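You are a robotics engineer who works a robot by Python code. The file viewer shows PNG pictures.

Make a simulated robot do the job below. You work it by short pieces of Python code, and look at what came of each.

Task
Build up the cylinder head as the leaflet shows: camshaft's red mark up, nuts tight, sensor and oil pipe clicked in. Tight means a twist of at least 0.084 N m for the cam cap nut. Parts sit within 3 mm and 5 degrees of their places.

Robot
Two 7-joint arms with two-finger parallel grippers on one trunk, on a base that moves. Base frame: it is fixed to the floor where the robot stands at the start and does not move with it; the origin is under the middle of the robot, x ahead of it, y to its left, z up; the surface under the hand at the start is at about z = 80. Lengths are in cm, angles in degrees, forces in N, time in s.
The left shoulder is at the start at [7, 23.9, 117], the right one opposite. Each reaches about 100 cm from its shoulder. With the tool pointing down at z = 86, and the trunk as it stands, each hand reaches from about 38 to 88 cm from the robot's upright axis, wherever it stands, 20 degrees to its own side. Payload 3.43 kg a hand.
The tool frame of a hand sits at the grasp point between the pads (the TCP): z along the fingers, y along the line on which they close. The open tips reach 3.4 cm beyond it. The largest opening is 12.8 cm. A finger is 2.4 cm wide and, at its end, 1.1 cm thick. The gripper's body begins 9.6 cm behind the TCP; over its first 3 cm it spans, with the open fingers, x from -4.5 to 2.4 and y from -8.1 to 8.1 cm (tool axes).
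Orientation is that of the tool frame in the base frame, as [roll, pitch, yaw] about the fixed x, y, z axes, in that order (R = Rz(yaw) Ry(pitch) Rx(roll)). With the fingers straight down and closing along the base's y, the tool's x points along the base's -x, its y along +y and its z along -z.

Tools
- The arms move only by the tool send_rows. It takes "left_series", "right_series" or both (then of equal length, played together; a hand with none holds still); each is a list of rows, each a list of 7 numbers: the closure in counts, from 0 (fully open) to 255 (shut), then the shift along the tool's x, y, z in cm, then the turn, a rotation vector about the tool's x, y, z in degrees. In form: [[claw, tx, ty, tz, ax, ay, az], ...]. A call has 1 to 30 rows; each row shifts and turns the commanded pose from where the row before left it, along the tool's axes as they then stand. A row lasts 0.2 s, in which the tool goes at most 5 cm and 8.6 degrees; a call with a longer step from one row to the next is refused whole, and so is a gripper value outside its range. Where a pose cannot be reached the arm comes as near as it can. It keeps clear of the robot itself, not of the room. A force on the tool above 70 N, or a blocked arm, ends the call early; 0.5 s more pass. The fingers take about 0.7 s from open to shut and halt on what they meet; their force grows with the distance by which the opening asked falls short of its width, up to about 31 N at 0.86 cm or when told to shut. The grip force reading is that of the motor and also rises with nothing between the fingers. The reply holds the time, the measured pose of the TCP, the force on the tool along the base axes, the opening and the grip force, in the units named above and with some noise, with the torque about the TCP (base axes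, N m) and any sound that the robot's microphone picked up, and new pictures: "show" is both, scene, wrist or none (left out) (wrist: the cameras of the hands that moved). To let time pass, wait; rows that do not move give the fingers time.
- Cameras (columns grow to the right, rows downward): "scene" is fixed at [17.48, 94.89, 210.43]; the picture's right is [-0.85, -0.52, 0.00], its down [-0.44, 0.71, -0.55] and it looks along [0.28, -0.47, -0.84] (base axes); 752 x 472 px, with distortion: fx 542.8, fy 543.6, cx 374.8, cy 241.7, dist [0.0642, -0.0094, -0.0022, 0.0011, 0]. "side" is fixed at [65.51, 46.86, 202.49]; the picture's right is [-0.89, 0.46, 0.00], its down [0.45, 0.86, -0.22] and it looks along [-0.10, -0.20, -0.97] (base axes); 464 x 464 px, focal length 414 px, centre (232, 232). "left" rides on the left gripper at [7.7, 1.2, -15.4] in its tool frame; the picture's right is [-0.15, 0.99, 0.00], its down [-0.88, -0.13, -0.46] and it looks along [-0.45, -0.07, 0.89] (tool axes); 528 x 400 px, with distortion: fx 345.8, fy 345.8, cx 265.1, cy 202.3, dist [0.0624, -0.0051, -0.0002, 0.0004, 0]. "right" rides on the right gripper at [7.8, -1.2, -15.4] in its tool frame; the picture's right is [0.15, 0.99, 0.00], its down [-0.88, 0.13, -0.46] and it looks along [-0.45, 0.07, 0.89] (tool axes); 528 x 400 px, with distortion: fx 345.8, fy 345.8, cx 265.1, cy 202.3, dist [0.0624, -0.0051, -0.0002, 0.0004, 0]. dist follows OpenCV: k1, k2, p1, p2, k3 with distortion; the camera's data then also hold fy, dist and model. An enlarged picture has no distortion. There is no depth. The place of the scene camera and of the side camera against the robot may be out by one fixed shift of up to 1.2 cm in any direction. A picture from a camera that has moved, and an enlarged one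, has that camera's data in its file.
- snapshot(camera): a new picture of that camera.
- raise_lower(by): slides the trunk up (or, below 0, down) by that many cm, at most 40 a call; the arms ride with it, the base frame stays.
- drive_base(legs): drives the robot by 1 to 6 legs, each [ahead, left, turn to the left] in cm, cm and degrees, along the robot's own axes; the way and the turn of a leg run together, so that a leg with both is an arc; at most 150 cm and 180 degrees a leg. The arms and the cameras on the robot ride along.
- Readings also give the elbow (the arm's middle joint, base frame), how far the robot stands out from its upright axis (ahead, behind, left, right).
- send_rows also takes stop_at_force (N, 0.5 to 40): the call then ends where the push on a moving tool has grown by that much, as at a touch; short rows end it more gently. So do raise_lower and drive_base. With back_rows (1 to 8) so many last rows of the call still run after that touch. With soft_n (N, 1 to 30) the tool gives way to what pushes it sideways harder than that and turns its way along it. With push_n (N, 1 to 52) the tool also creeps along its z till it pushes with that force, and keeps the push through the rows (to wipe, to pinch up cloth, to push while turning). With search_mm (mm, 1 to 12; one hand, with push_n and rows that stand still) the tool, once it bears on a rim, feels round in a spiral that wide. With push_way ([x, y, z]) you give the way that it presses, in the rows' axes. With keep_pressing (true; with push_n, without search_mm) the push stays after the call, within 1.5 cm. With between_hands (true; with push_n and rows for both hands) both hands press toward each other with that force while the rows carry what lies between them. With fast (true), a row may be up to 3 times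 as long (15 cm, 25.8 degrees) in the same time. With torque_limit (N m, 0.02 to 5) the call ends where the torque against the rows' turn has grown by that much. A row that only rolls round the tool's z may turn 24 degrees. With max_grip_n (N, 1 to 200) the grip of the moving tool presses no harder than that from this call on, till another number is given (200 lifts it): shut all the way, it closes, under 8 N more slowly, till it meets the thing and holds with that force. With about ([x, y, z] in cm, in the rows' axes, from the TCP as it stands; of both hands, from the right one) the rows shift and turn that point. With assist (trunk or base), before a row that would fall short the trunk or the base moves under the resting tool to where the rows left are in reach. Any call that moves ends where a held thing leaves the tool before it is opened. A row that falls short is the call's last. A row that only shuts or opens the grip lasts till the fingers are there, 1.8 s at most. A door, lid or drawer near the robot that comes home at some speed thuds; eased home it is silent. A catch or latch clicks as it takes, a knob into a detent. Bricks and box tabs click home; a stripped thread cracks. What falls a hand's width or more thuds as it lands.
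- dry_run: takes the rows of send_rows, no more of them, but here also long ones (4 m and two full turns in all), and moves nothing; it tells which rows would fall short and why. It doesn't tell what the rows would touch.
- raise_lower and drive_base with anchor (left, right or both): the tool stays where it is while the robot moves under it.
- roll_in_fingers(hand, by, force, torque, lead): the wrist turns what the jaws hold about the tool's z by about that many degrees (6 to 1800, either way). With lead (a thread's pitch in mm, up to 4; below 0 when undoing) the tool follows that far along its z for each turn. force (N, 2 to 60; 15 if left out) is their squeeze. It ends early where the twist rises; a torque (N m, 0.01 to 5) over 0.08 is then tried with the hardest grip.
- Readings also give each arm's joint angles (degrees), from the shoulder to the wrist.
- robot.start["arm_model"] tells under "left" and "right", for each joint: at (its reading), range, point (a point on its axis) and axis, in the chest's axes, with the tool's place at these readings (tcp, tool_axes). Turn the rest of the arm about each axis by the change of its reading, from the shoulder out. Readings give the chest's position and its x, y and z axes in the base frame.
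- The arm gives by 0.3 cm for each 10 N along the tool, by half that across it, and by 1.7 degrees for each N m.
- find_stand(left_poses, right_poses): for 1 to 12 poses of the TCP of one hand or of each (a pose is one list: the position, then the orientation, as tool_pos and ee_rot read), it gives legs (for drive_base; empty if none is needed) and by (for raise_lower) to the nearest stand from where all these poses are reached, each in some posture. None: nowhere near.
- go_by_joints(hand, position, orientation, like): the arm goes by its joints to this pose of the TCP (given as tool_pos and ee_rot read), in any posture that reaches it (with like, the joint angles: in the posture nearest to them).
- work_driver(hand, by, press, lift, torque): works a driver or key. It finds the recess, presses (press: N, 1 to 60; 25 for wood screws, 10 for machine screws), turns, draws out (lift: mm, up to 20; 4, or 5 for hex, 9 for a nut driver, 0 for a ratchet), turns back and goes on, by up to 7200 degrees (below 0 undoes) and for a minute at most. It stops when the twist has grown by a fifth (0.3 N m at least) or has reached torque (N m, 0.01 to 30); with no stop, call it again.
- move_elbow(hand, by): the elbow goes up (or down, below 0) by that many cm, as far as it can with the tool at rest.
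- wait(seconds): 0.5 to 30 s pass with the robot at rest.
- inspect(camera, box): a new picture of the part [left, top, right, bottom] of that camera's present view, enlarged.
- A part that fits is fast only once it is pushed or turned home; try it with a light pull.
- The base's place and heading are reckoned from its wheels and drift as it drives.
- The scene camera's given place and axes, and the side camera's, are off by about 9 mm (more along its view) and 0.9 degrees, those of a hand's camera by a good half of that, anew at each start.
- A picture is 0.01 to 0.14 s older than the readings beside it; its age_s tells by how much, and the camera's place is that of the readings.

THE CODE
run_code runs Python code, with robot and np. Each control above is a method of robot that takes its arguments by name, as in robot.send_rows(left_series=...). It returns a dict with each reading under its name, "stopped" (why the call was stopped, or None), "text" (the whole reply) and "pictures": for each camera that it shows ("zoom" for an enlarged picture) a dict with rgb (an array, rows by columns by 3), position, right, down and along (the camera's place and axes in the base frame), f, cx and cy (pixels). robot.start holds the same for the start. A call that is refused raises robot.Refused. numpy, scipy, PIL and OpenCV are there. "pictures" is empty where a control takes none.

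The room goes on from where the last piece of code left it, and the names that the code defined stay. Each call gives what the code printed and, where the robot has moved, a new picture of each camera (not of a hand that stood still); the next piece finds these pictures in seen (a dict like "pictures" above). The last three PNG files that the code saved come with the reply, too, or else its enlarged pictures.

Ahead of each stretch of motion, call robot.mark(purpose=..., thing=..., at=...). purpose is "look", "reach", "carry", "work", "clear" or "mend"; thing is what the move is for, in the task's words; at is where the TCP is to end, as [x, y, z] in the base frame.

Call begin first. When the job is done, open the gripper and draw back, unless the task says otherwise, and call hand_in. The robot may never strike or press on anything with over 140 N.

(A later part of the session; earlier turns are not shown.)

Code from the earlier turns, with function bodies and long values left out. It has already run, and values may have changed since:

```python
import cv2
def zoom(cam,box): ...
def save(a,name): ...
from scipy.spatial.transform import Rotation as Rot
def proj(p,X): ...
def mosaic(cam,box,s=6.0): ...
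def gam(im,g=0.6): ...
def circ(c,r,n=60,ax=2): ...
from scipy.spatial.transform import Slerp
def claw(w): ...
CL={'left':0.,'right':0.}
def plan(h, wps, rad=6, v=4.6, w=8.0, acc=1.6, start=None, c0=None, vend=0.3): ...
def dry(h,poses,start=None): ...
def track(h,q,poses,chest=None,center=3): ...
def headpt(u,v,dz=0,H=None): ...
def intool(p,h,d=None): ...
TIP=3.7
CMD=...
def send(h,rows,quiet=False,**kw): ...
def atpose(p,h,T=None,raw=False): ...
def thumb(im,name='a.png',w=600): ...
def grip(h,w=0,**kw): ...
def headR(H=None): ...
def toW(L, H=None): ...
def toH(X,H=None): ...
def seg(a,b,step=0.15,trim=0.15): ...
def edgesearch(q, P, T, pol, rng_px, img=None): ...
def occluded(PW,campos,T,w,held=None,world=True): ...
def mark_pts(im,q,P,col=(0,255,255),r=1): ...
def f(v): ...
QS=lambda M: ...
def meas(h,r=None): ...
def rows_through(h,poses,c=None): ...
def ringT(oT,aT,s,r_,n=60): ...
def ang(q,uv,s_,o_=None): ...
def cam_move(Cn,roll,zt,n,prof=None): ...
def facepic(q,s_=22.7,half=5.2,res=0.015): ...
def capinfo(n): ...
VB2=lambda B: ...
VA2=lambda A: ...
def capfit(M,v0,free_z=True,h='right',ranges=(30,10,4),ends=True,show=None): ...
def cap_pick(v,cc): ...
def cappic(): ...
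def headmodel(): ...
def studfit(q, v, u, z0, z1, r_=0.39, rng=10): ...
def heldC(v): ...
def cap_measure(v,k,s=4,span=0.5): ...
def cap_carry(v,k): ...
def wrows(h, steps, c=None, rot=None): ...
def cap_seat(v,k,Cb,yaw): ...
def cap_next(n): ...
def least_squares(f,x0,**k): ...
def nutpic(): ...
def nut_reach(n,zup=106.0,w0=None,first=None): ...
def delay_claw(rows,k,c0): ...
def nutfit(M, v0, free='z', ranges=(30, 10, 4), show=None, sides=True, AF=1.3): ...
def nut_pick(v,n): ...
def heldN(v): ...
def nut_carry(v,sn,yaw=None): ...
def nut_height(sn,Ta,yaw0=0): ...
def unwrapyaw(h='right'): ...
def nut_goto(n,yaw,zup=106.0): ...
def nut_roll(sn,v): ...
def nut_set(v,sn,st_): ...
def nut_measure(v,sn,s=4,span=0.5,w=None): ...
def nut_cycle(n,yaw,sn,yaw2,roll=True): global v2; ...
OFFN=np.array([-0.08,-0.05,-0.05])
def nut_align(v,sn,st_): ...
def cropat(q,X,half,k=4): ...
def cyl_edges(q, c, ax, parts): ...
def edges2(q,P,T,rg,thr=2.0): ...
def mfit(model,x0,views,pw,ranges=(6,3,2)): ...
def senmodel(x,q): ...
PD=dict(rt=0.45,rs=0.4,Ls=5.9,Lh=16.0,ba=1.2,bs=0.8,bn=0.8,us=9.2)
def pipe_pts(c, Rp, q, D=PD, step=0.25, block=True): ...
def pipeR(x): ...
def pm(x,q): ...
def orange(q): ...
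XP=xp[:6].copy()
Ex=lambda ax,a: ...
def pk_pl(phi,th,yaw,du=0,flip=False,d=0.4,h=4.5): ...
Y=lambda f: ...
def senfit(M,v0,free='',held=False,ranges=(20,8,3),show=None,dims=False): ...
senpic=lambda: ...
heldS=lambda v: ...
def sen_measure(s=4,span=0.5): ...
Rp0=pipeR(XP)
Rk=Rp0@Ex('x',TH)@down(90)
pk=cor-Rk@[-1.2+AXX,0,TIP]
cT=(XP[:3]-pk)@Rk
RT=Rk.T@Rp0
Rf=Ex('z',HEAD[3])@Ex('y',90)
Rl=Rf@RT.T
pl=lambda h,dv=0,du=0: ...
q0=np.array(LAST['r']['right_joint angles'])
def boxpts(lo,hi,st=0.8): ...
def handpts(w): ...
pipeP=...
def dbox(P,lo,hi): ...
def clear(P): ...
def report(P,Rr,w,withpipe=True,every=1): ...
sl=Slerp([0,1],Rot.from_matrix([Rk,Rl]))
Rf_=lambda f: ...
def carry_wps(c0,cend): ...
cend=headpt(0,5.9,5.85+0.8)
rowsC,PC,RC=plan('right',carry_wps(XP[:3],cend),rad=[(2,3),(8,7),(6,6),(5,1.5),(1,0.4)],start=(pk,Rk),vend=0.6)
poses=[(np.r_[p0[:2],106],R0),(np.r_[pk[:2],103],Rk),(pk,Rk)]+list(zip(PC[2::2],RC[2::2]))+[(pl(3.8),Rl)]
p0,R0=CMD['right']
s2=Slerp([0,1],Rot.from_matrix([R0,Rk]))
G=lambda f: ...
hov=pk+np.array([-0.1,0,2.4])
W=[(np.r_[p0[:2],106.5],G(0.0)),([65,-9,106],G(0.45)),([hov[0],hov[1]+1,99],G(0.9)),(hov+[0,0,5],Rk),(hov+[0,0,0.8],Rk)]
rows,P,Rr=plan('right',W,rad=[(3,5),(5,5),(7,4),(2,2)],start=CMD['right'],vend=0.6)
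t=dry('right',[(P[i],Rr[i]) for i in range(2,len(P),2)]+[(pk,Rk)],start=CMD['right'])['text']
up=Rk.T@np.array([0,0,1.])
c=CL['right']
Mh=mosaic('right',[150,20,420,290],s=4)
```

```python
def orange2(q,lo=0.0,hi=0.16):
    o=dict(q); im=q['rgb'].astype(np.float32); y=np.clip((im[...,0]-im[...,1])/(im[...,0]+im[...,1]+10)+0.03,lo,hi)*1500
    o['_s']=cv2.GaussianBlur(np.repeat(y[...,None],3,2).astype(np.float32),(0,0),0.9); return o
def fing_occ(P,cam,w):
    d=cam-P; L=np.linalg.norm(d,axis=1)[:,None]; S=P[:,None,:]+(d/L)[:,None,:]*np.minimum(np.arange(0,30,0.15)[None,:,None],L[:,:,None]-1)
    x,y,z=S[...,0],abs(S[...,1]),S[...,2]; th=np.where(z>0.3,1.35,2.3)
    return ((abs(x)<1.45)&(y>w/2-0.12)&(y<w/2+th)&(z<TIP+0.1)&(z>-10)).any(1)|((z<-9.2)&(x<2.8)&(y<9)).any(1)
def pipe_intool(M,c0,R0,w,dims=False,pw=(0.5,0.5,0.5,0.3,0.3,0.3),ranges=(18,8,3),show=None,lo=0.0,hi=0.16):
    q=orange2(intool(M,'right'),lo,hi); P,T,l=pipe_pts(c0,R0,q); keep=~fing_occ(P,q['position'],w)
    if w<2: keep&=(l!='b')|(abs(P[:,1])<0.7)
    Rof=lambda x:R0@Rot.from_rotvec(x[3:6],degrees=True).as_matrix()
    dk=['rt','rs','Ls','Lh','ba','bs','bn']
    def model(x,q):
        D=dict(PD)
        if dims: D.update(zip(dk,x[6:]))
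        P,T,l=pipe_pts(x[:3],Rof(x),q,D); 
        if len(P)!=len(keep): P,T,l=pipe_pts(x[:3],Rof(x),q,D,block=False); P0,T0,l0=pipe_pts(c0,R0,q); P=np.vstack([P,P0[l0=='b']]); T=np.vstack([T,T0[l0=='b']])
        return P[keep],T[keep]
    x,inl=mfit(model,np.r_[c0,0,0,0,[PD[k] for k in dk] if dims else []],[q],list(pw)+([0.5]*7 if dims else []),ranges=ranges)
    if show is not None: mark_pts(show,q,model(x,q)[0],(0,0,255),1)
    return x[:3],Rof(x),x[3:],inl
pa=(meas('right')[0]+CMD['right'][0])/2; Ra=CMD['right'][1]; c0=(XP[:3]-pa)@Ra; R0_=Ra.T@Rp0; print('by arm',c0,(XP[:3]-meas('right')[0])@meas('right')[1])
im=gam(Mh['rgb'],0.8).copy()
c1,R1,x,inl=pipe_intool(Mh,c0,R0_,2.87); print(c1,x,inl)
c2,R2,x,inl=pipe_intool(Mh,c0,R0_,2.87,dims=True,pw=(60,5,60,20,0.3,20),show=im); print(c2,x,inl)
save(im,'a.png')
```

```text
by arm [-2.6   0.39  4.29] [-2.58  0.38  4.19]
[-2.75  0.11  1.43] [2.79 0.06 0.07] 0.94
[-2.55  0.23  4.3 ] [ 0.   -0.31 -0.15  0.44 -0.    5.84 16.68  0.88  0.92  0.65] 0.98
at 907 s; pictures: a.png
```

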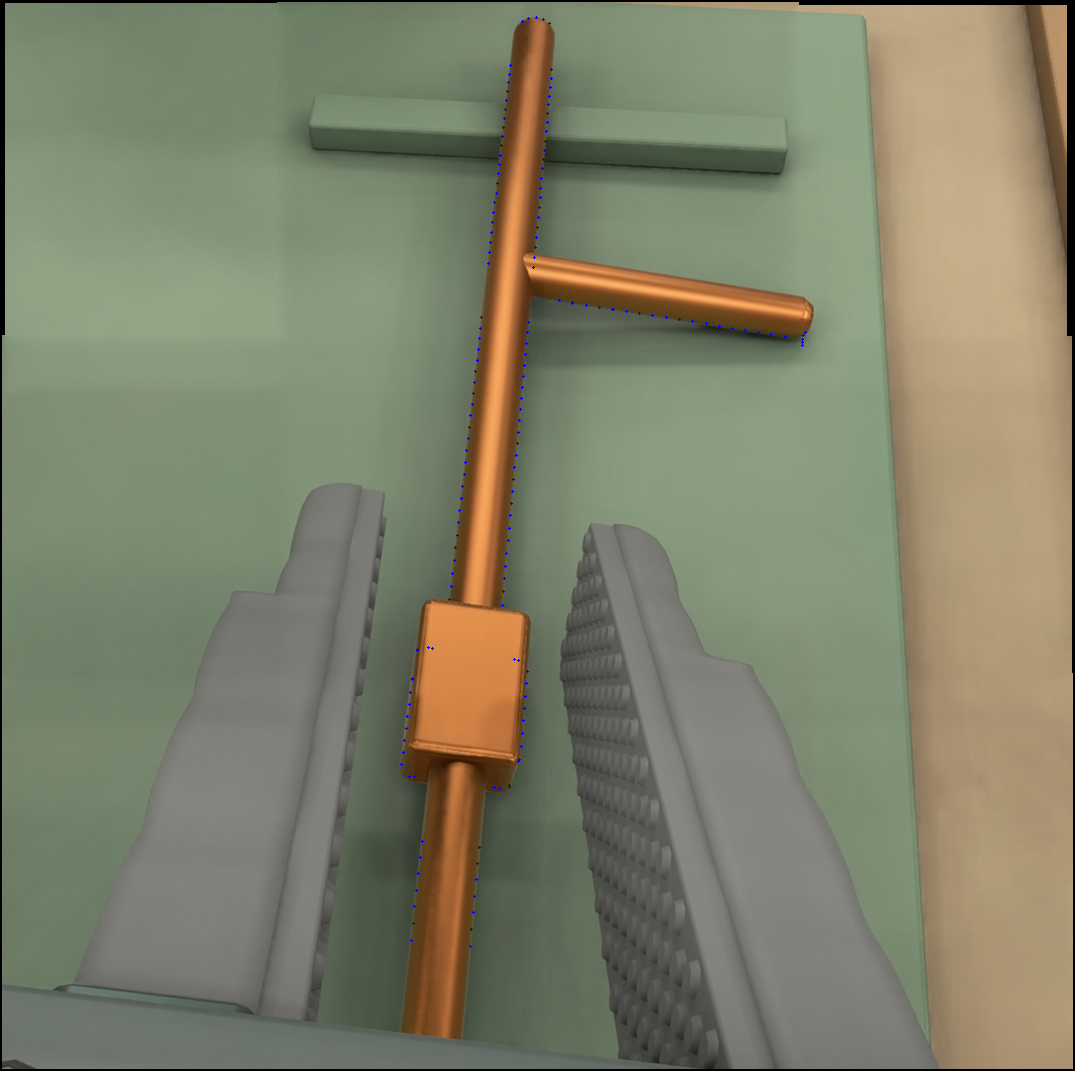

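```python
c0b=c0+R0_[:,1]*0.5+[0,-0.15,0]
im=gam(Mh['rgb'],0.8).copy()
c1,R1,x,inl=pipe_intool(Mh,c0b,R0_,2.87,ranges=(10,6,3)); print(c1,x,inl)
c2,R2,x,inl=pipe_intool(Mh,c0b,R0_,2.87,dims=True,pw=(20,5,20,20,5,5),show=im,ranges=(10,6,3)); print(c2,x,inl,'shift in pipe axes',(c2-c0)@R0_)
thumb(im,w=900)
```

```text
[-1.4   0.08  2.59] [-4.12 -0.49 -0.51] 0.81
[-2.15  0.21  4.31] [ 0.   -0.14 -0.15  0.43  0.39  5.86 16.    1.34  0.89  0.7 ] 0.97 shift in pipe axes [-0.19  0.27  0.35]
at 907 s; pictures: a.png
```

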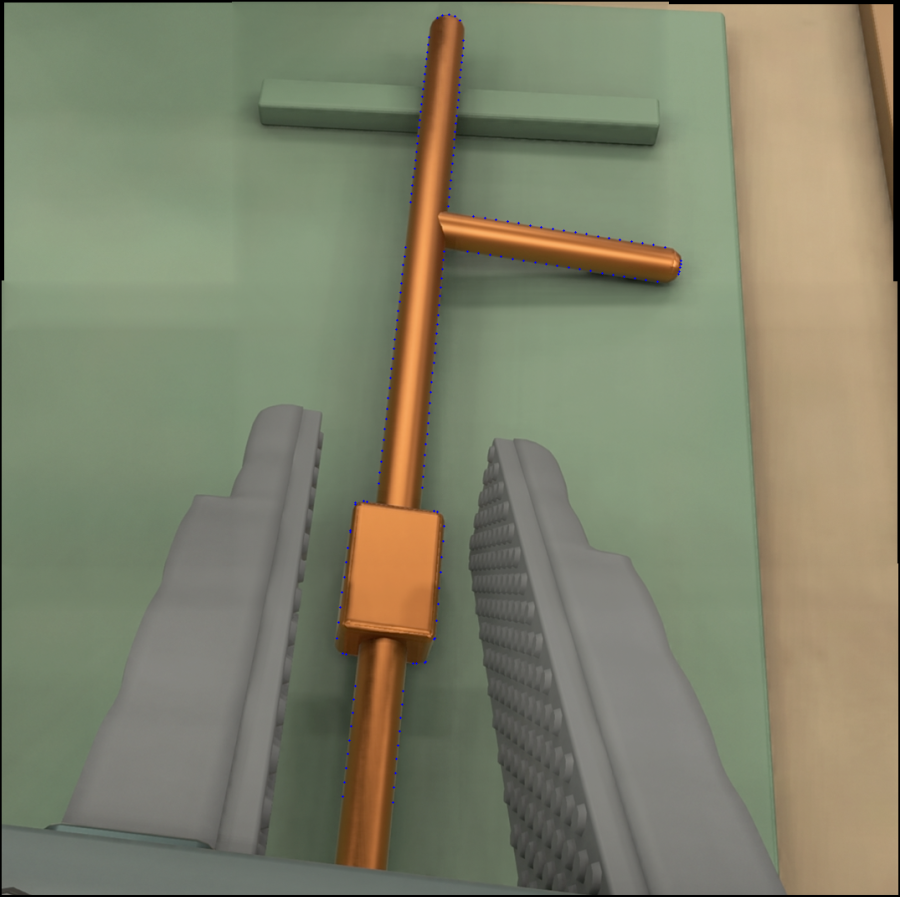

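```python
PD.update(rt=0.425,rs=0.385,Ls=5.86,ba=1.34,bs=0.885,bn=0.68)
mv=R0_@np.array([0.24,0.18,-2.1]); print(mv); c=CL['right']; lat=R0_@np.array([0.24,0.18,0]); dn=mv-lat
rows=[[c]+list(map(float,lat*a+dn*b))+[0,0,0] for a,b in ((.4,.15),(.4,.27),(.2,.25),(0,.16),(0,.1),(0,.07))]
r=send('right',rows,stop_at_force=4)
Mh=mosaic('right',[200,5,380,285],s=4); im=gam(Mh['rgb'],0.8).copy()
c3,R3,x,inl=pipe_intool(Mh,c2-mv,R2,2.87,pw=(2,2,2,20,2,2),show=im,ranges=(10,6,3)); print(c2-mv,c3,x,inl)
Z=QS(mosaic('scene',[395,85,460,145],s=6)); o=cropat(Z,XP[:3],70); save(gam(o['rgb']),'b.png'); save(im,'a.png')
```

```text
[-1.59  0.24  1.38]
t=908.1 stop=None pos=[71.32, -23.86, 84.03] cmd=[ 70.96 -24.27  84.16] rot=[-166.5, -53.5, 79.2] F=[-0.3, 0.1, 0.2] T=[-0.04, -0.01, -0.02] w=2.87 gf=0.1 J=[62, 54, -69, 47, -48, 94, -99]
[-0.56 -0.03  2.93] [-0.48 -0.06  2.79] [-0.7  -0.13 -0.03] 0.86
at 908 s; pictures: scene, right, side, b.png, a.png
```

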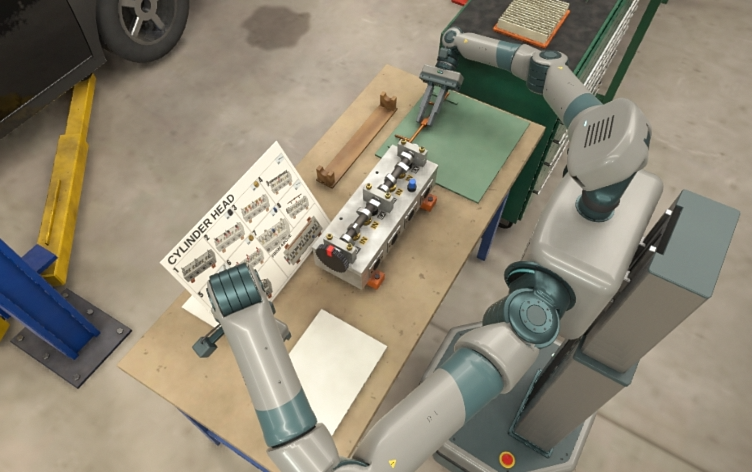

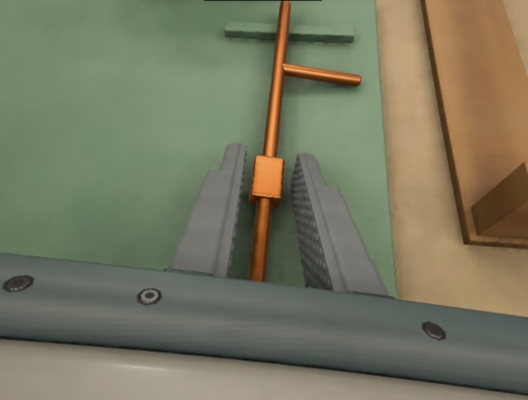

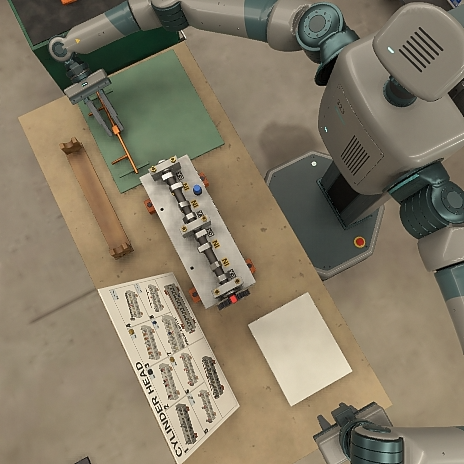

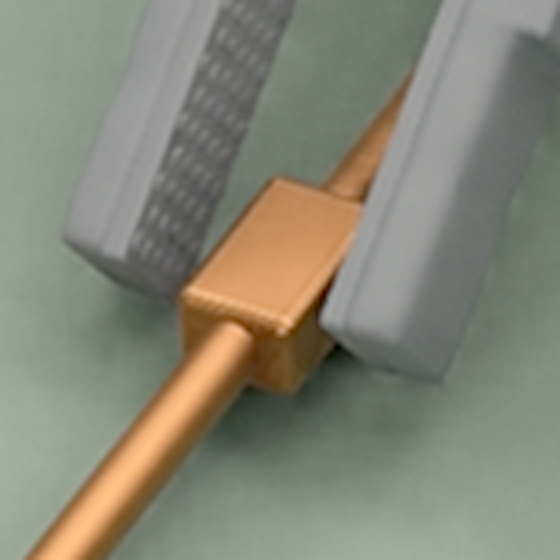

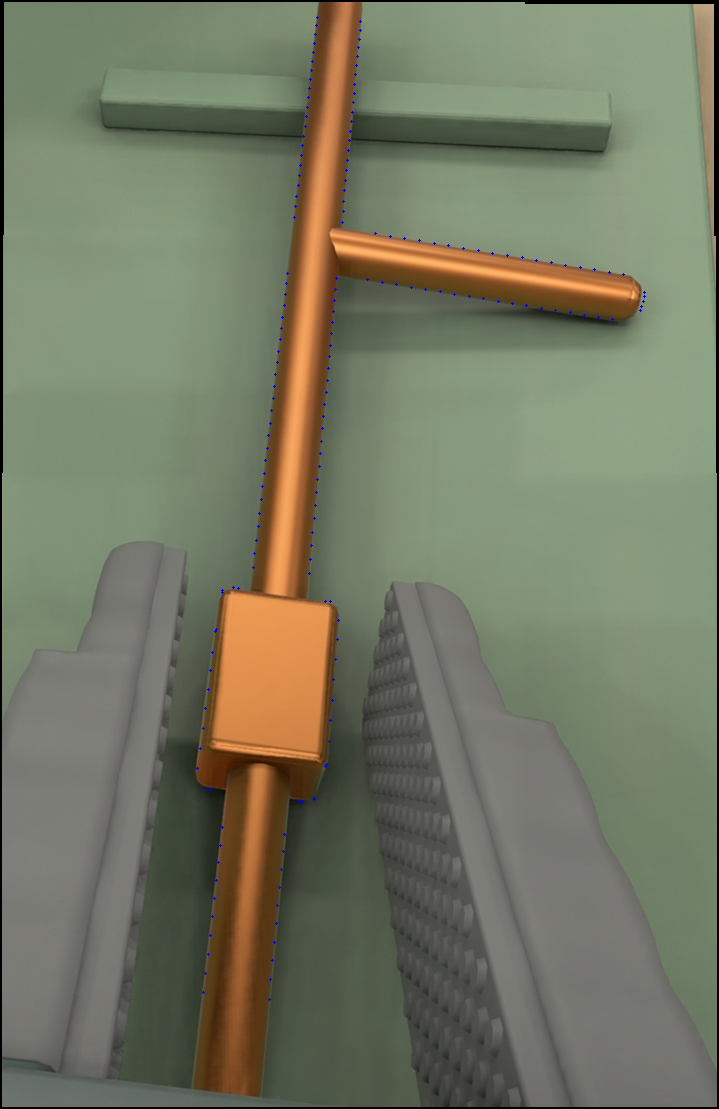

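```python
r=grip('right'); 
Mh=mosaic('right',[200,5,380,285],s=4); im=gam(Mh['rgb'],0.8).copy()
c4,R4,x,inl=pipe_intool(Mh,(c3+c2-mv)/2*[1,0,1],R2,1.6,pw=(2,2,2,20,2,2),show=im,ranges=(10,6,3)); print(c4,x,inl); save(im,'a.png')
Z=QS(mosaic('scene',[395,85,460,145],s=6)); Zs=QS(mosaic('side',[80,90,150,170],s=6)); ims=[]
for q in (Z,Zs):
    o=cropat(q,XP[:3],60); im=gam(o['rgb']).copy(); Tm=meas('right'); w=r['right_grip_width']
    for s in (1,-1):
        E=np.vstack([seg([-1.14,s*w/2,TIP],[1.26,s*w/2,TIP],trim=0)[0],seg([1.26,s*w/2,TIP],[1.26,s*w/2,0],trim=0)[0],seg([-1.14,s*(w/2+1.1),TIP],[-1.14,s*(w/2+1.1),0.3],trim=0)[0],seg([-1.14,s*w/2,TIP],[-1.14,s*(w/2+1.1),TIP],trim=0)[0]])
        mark_pts(im,o,Tm[0]+E@Tm[1].T,(0,0,255),1)
    ims.append(im)
save(np.hstack(ims),'b.png'); print('block by arm',(XP[:3]-Tm[0])@Tm[1])
```

```text
t=908.6 stop=None pos=[71.3, -23.84, 84.02] cmd=[ 70.96 -24.27  84.16] rot=[-166.4, -53.4, 79.2] F=[-0.1, -0.1, 0.4] T=[0.02, -0.04, 0.0] w=1.71 gf=31.0 J=[62, 54, -69, 47, -48, 94, -99]
[-0.58  0.01  3.02] [-0.01  0.03  0.05] 0.92
block by arm [-0.91  0.09  2.98]
at 909 s; pictures: scene, right, side, a.png, b.png
```

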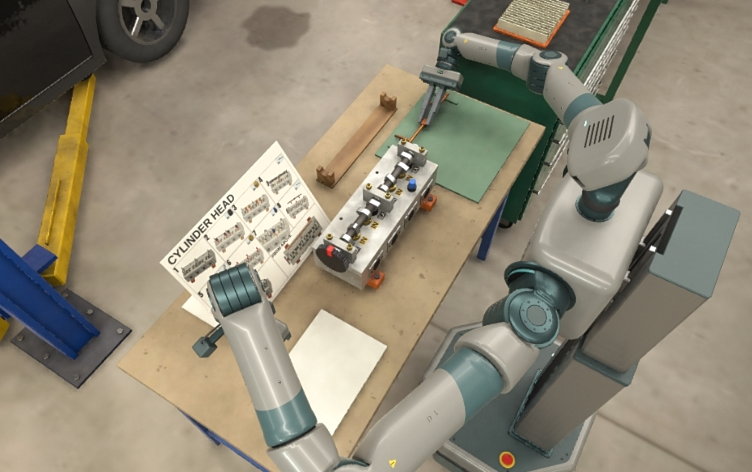

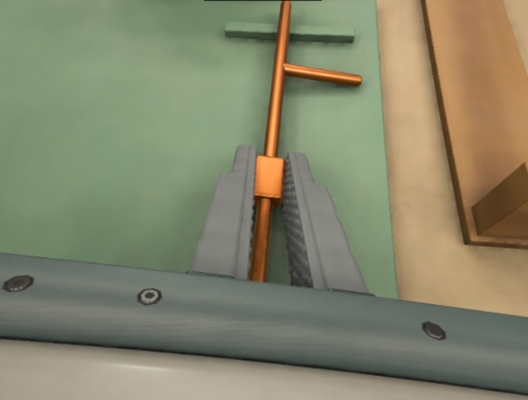

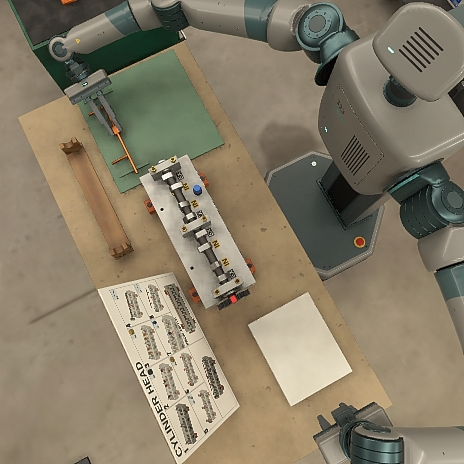

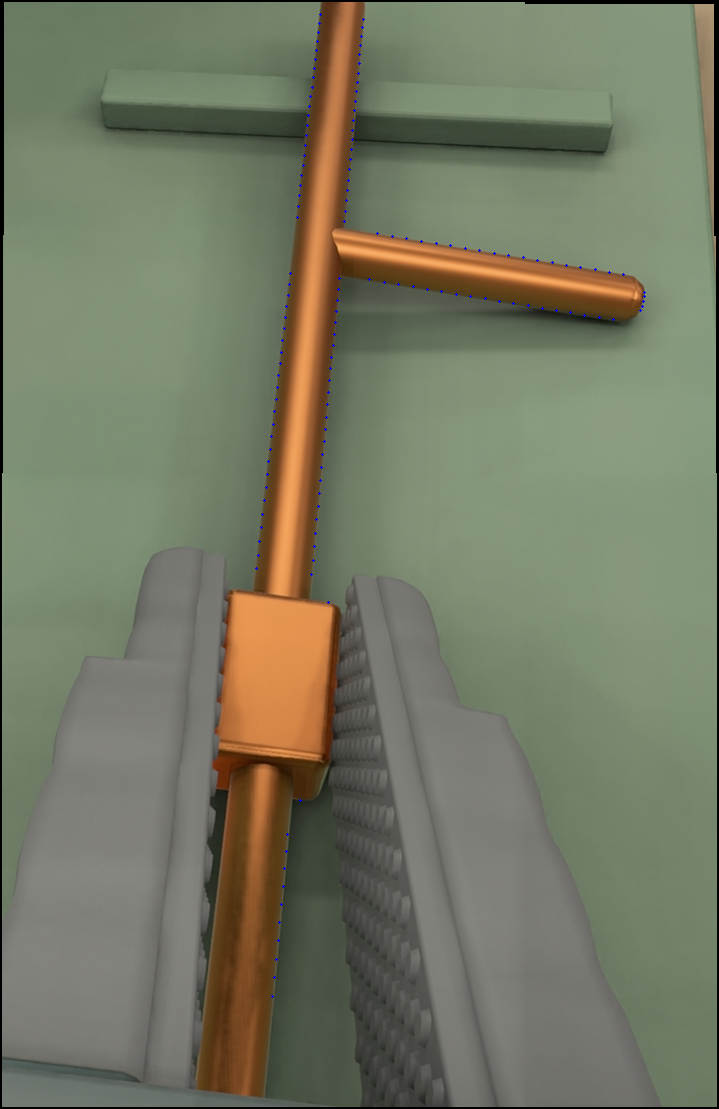

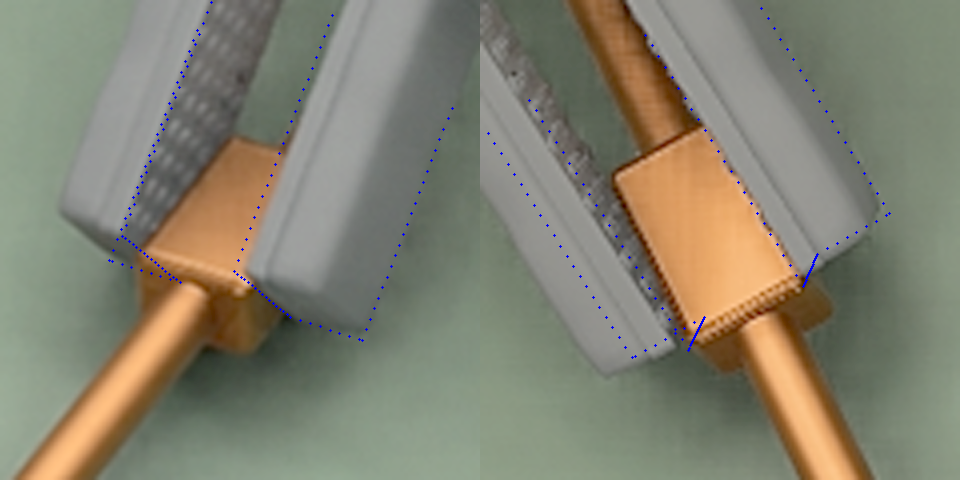

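```python
cT=np.array([-0.66,0.0,3.0]); RT=R4.copy(); Rl=Rf@RT.T; p0,R0=CMD['right']
sl=Slerp([0,1],Rot.from_matrix([R0,Rl])); cend=headpt(0,5.9,5.86+0.9)+OFFN
rows,P,Rr=plan('right',carry_wps(p0+R0@cT,cend),rad=[(2,3),(8,7),(6,6),(5,1.5),(1,0.4)],start=CMD['right'],vend=0.6)
report(P,Rr,1.7,every=2)
t=dry('right',[(P[i],Rr[i]) for i in range(2,len(P),2)]+[(pl(4.0),Rl)],start=CMD['right'])['text']; print(t,len(rows))
if t.startswith('every'):
    robot.mark(purpose='carry',thing='oil pipe',at=pl(4.5).tolist()); up=Rl.T@np.array([0,0,1.])
    r=send('right',rows+[[255.]+list(map(float,-up*dz))+[0,0,0] for dz in (0.45,0.25,0.1)])
    A=QS(mosaic('scene',[325,150,415,245],s=6)); B=QS(mosaic('side',[135,175,225,305],s=6)); Mh=mosaic('right',[120,0,528,290],s=3)
    save(gam(A['rgb']),'a.png'); save(gam(B['rgb']),'b.png'); save(gam(Mh['rgb']),'c.png')
```

```text
[ 71.  -24.3  84.2] hand {'cab': 4.8, 'mat': 0.5} pipe {'head': 5.5, 'cradle': 5.0, 'mat': 0.4}
[ 71.  -24.3  87.8] hand {'mat': 4.1} pipe {'head': 5.5, 'cradle': 5.0, 'mat': 4.0}
[ 71.2 -23.3  96.2] hand {} pipe {'head': 4.9, 'top': 5.1}
[ 71.6 -19.2 103. ] hand {} pipe {'top': 3.3}
[ 71.9 -11.6 104.1] hand {} pipe {'top': 4.1}
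[ 72.   -3.  104.2] hand {'top': 3.7} pipe {'top': 4.2}
[ 71.8   5.9 103.5] hand {'top': 2.7} pipe {'head': 5.5, 'top': 3.1}
[ 71.4  13.7 102.7] hand {'head': 4.7, 'top': 1.9} pipe {'head': 5.0, 'top': 1.9}
[ 70.9  17.7 100.2] hand {'head': 2.4, 'top': 0.6, 'cradle': 5.6} pipe {'head': 2.7, 'top': 1.1}
every row is in reach 17
t=913.5 stop=None pos=[71.03, 18.39, 98.23] cmd=[70.87 17.83 98.34] rot=[-89.7, -0.3, 36.7] F=[0.3, -0.6, -0.4] T=[0.0, 0.0, -0.01] w=1.71 gf=31.0 J=[70, 22, -79, 54, -17, 96, -8]
at 914 s; pictures: scene, right, side, a.png, b.png, c.png
```

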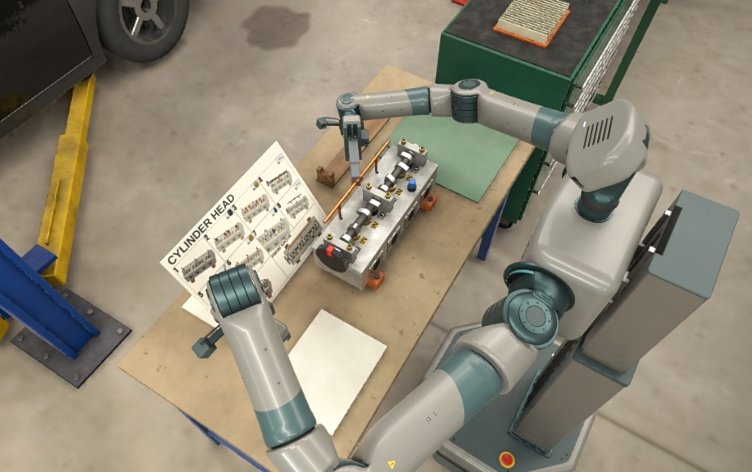

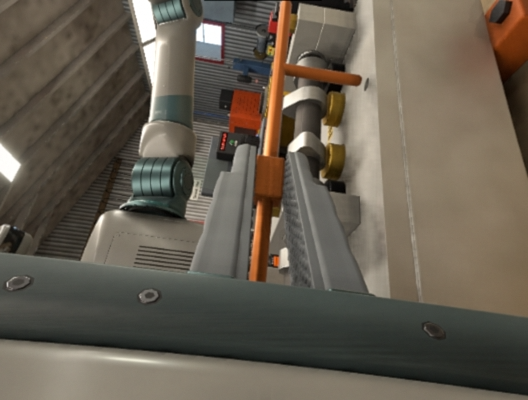

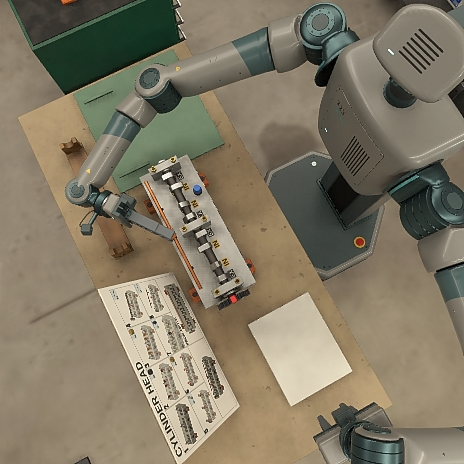

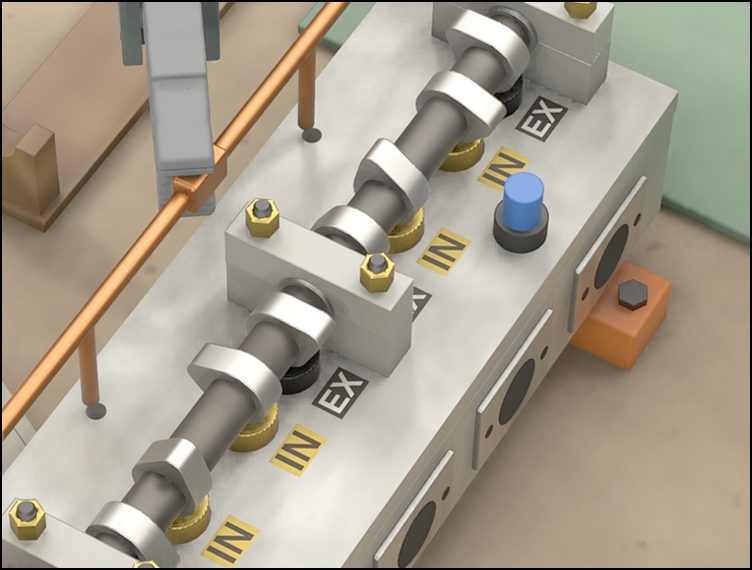

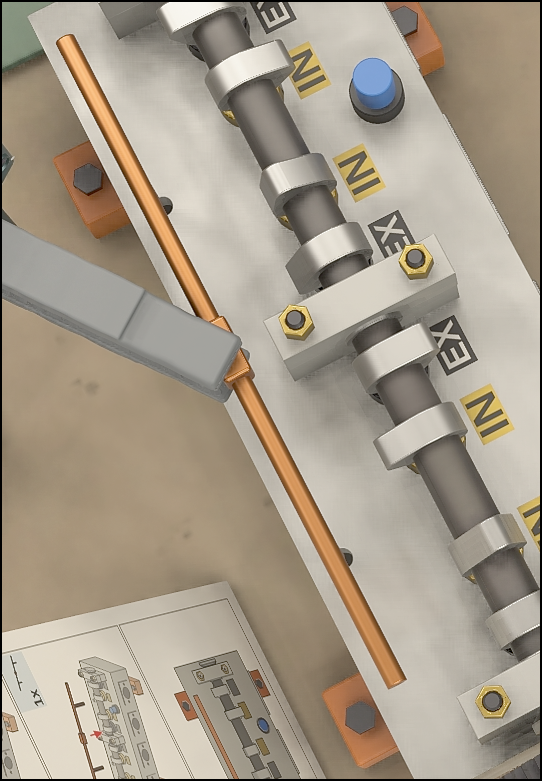

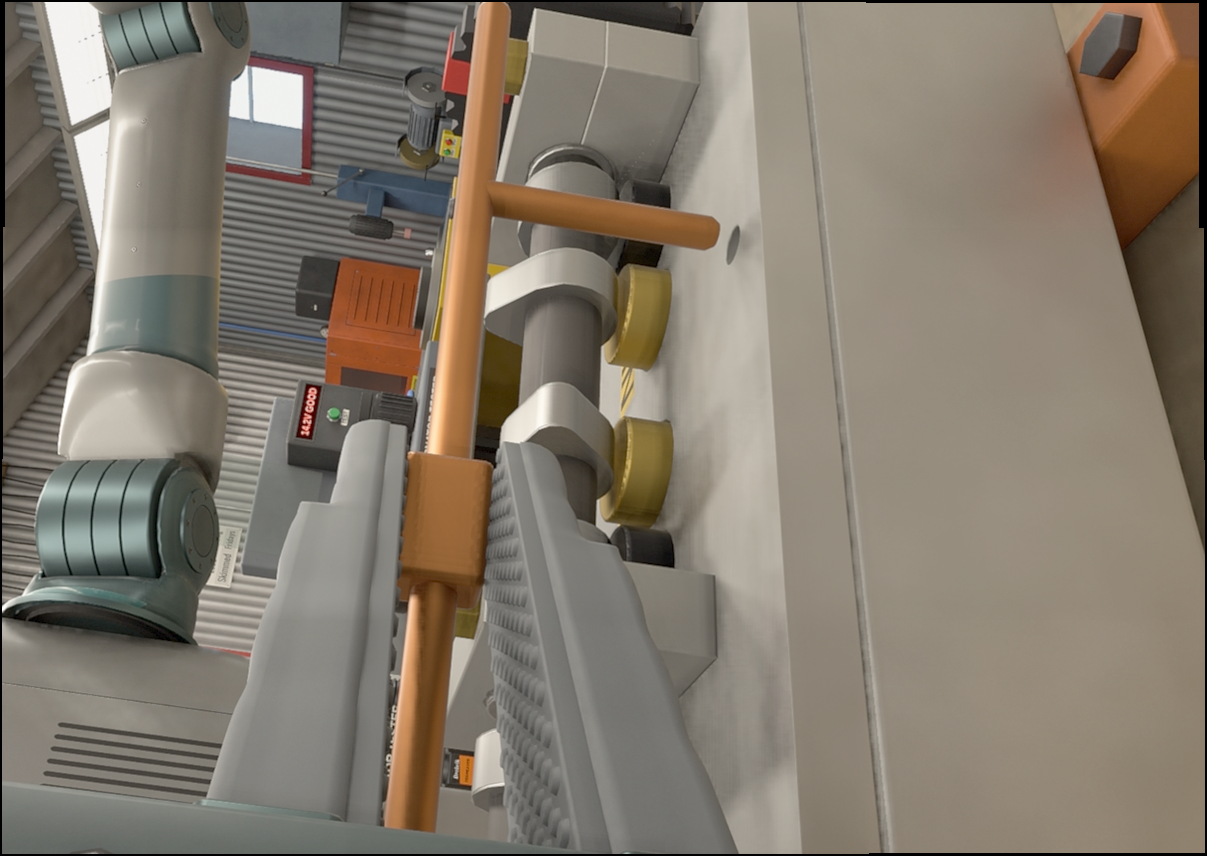

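```python
PD.update(rt=0.41,rs=0.375)
def headshift(q):
    P,T,pol,lab=headmodel(); PW=toW(P); TW=T@headR().T; uv=proj(q,PW); H,W=q['rgb'].shape[:2]
    k=(lab!='out')&(lab!='p1')&(lab!='p2')&~occluded(PW,q['position'],None,0)&(uv[:,0]>12)&(uv[:,0]<W-12)&(uv[:,1]>12)&(uv[:,1]<H-12)
    PW,TW,pol=PW[k],TW[k],pol[k]; d=np.zeros(2)
    for rg in (4,2):
        E,n,ok,g=edgesearch(q,PW+np.r_[d,0],TW,pol,rg)
        s=least_squares(lambda d:((proj(q,PW[ok]+np.r_[d,0])-E[ok])*n[ok]).sum(1),d,loss='cauchy',f_scale=0.5); d=s.x
    o=dict(q); o['position']=q['position']-np.r_[d,0]; return o,d
def pipe_world(A,B,c0,R0,show=False,ranges=(8,4,2)):
    (A2,da),(B2,db)=headshift(A),headshift(B); V=[orange2(A2,0.04,0.2),orange2(B2,0.04,0.2)]
    Rof=lambda x:Rot.from_rotvec(x[3:6],degrees=True).as_matrix()@R0
    for q,isA in zip(V,(1,0)):
        P,T,l=pipe_pts(c0,R0,q,block=False); u=toH(P)[:,1]; z=toH(P)[:,2]
        q['_keep']=((l=='t')&(u>-6)&(u<12)&(abs(u)>3.0)|(l=='s1')&(z>0.35)&(z<3.9)|(l=='s-1')&(z>0.35)&(z<3.9)|((l=='e1')|(l=='e-1'))&(z>0.15)) if isA else ((l=='t')&((u<-4.5)|(u>2.5))|(l=='x1')|(l=='x-1'))
    def model(x,q):
        P,T,l=pipe_pts(x[:3],Rof(x),q,block=False); return P[q['_keep']],T[q['_keep']]
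    x,inl=mfit(model,np.r_[c0,0,0,0],V,[0.3]*3+[0.3]*3,ranges=ranges); c,R=x[:3],Rof(x)
    tips=toH(np.array([c+s*9.2*R[:,1]+PD['Ls']*R[:,0] for s in (-1,1)]))-[[5.9,-9.2,0],[5.9,9.2,0]]
    print('shift',da,db,'inl',inl,'centre',toH(c[None])[0],'rot err',Rot.from_matrix(R@Rf.T).as_rotvec(degrees=True),'tips (v,u,z)',tips.round(2).tolist())
    if show:
        ims=[]
        for q,X in ((V[0],headpt(-9.2,5.9,1.5)),(V[0],headpt(9.2,5.9,1.5)),(V[1],c-16*R[:,1]),(V[1],c+16*R[:,1])):
            o=cropat(q,X,44); im=gam(o['rgb']).copy(); mark_pts(im,o,model(x,q)[0],(0,0,255),1)
            for s in (-1,1): mark_pts(im,o,circ(headpt(s*9.2,5.9,0),0.447,20),(0,255,255),1)
            ims.append(im)
        save(np.hstack(ims),'a.png')
    return c,R,tips
pa,Ra=CMD['right']; cw,Rw,tips=pipe_world(A,B,pa+Ra@cT,Ra@RT,show=True,ranges=(10,5,3,2))
o=cropat(atpose(Mh,'right'),headpt(9.2,5.9,0.5),60); save(gam(o['rgb']),'b.png')
```

```text
shift [ 0.02 -0.02] [-0.   -0.01] inl 0.58 centre [6.18 0.   6.36] rot err [0.41 0.16 0.26] tips (v,u,z) [[0.3, 0.04, 0.44], [0.22, 0.04, 0.57]]
at 914 s; pictures: a.png, b.png
```

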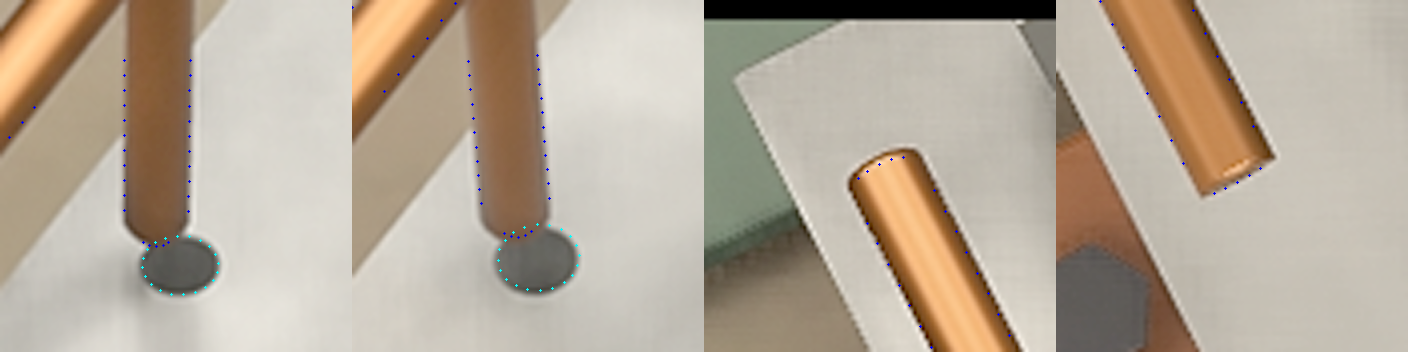

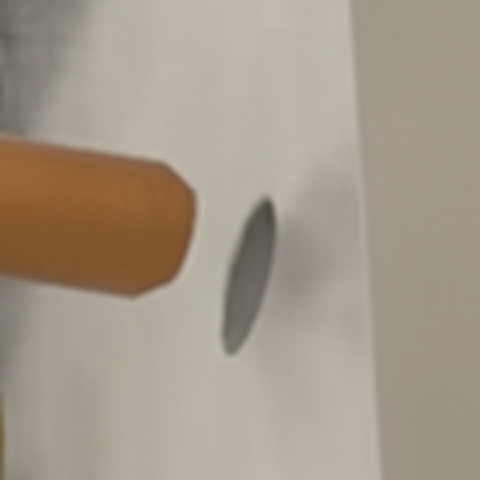

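```python
def pipe_rows(shift,rv,n,c=255.):
    # world shift of the block's centre and world turn about it, as rows
    p,R=CMD['right']; cc=p+R@cT; out=[]
    for k in range(1,n+1):
        Rn=Rot.from_rotvec(np.array(rv)*k/n,degrees=True).as_matrix()@R; out.append((cc+np.array(shift)*k/n-Rn@cT,Rn))
    return rows_through('right',out,c=c)
def lookpipe(c0,R0,ranges=(8,4,2)):
    global A,B,Mh
    A=QS(mosaic('scene',[325,150,415,245],s=6)); B=QS(mosaic('side',[135,175,225,305],s=6)); out=pipe_world(A,B,c0,R0,show=True,ranges=ranges)
    Mh=zoom('right',[318,45,406,111.67]); save(gam(Mh['rgb']),'b.png'); return out
sh=np.array([-0.25,-0.06,-0.2]); rv=np.array([-0.4,0,-0.25])
r=send('right',pipe_rows(sh,rv,2))
cw,Rw,tips=lookpipe(cw+sh,Rot.from_rotvec(rv,degrees=True).as_matrix()@Rw)
```

```text
t=914.4 stop=None pos=[70.83, 18.12, 98.31] cmd=[70.61 17.76 98.16] rot=[-90.1, 0.2, 36.4] F=[0.6, 0.3, -0.7] T=[-0.02, -0.01, 0.0] w=1.71 gf=30.7 J=[70, 23, -79, 56, -18, 94, -8]
shift [ 0.02 -0.02] [-0.   -0.01] inl 0.62 centre [ 5.92 -0.21  6.18] rot err [-0.63 -0.02 -0.18] tips (v,u,z) [[-0.0, -0.27, 0.42], [0.05, -0.28, 0.22]]
at 914 s; pictures: scene, side, a.png, b.png
```

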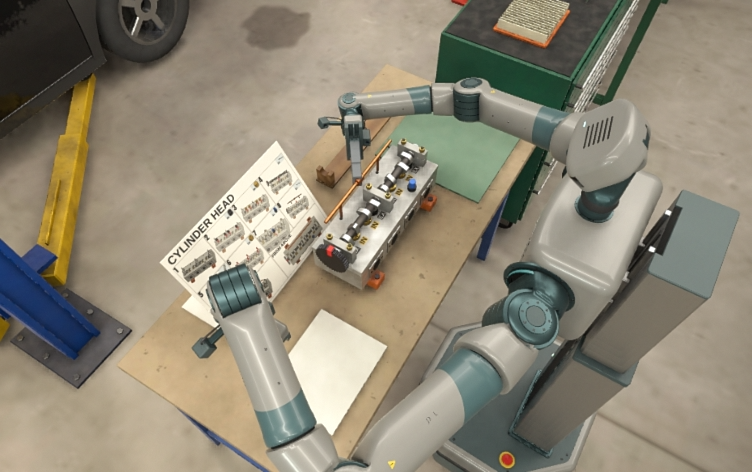

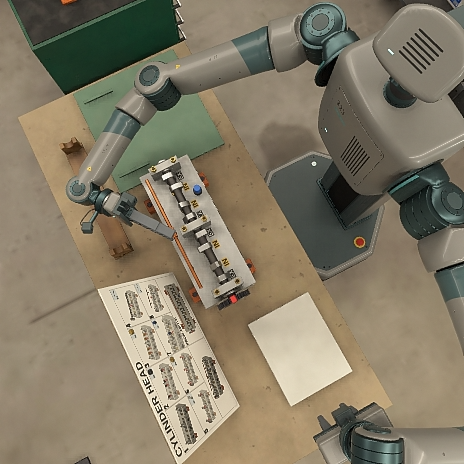

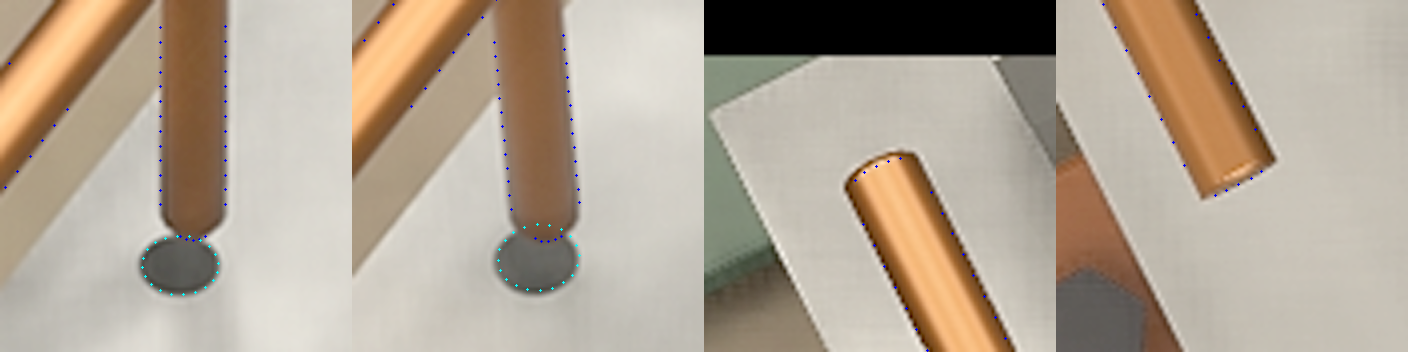

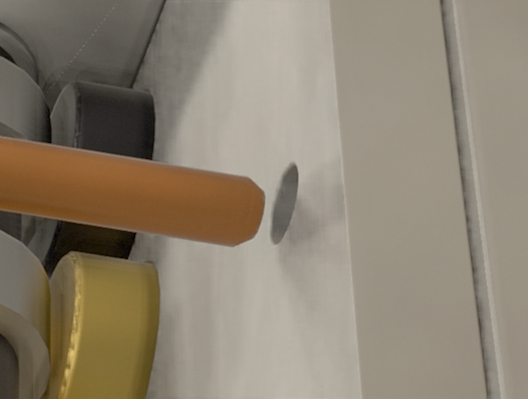

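```python
sh=np.array([-0.01,0.21,-0.04]); rv=np.array([0.25,0,0.05])
r=send('right',pipe_rows(sh,rv,2))
cw,Rw,tips=lookpipe(cw+sh,Rot.from_rotvec(rv,degrees=True).as_matrix()@Rw)
```

```text
t=915.3 stop=None pos=[70.8, 18.42, 98.21] cmd=[70.6  17.97 98.11] rot=[-90.1, 0.2, 36.5] F=[-0.7, 0.7, -0.9] T=[0.0, -0.01, -0.03] w=1.71 gf=30.7 J=[70, 23, -79, 56, -18, 94, -8]
shift [ 0.02 -0.02] [-0.   -0.01] inl 0.6 centre [5.9  0.04 6.27] rot err [-0.2   0.42 -0.05] tips (v,u,z) [[-0.05, 0.02, 0.44], [-0.04, 0.02, 0.38]]
at 915 s; pictures: scene, side, a.png, b.png
```

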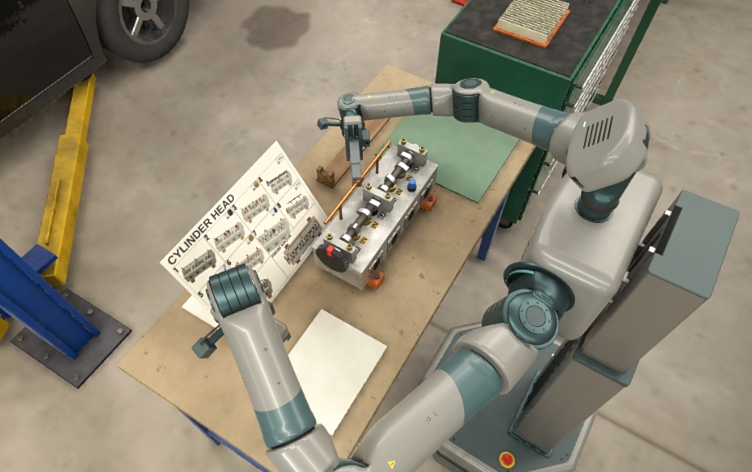

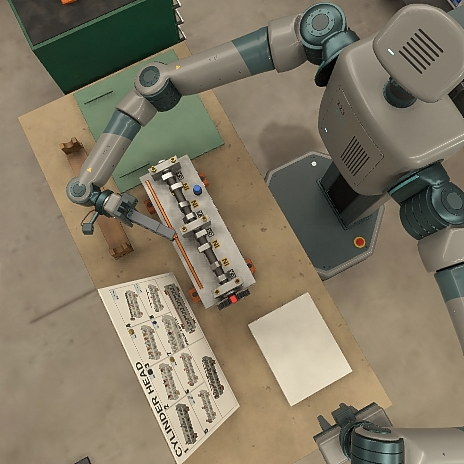

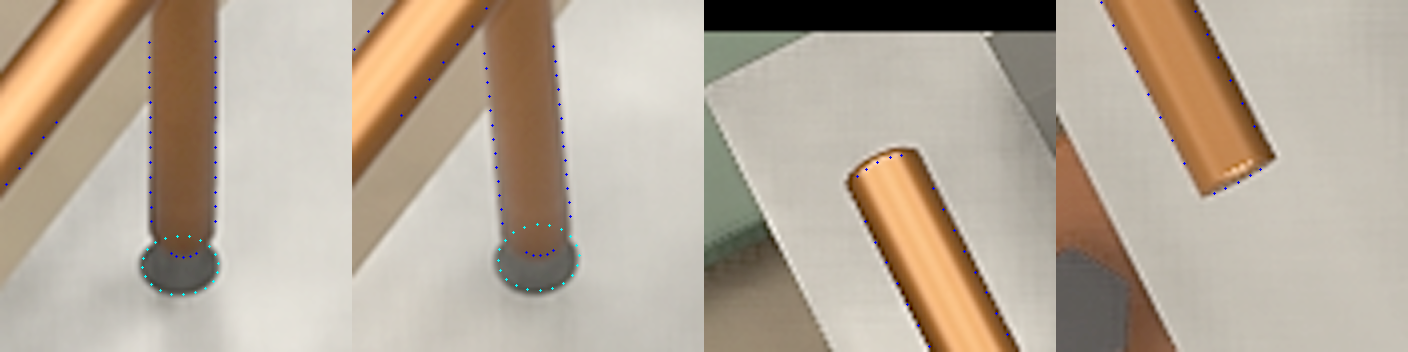

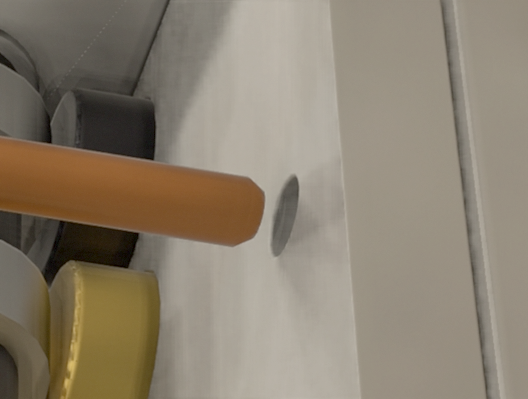

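```python
p=CMD['right'][0]; robot.mark(purpose='work',thing='oil pipe',at=[p[0],p[1],p[2]-1.7]); z0=meas('right')[0][2]
r=send('right',pipe_rows([0.02,0,-1.8],[0,0,0],11),stop_at_force=7)
dz=meas('right')[0][2]-z0; print(dz)
cw,Rw,tips=lookpipe(cw+[0,0,dz],Rw)
```

```text
t=917.9 stop=None pos=[70.89, 18.41, 96.44] cmd=[70.62 17.97 96.31] rot=[-89.8, 0.2, 36.6] F=[-0.9, -0.6, 3.4] T=[0.1, 0.1, -0.01] w=1.71 gf=31.0 J=[69, 22, -79, 53, -18, 96, -10]
   >> heard: snap
-1.7429270770800116
shift [ 0.02 -0.02] [-0.   -0.01] inl 0.7 centre [5.92 0.03 4.61] rot err [-0.35 -0.04 -0.13] tips (v,u,z) [[0.0, -0.01, -1.19], [0.04, -0.01, -1.3]]
at 918 s; pictures: scene, right, side, a.png, b.png
```

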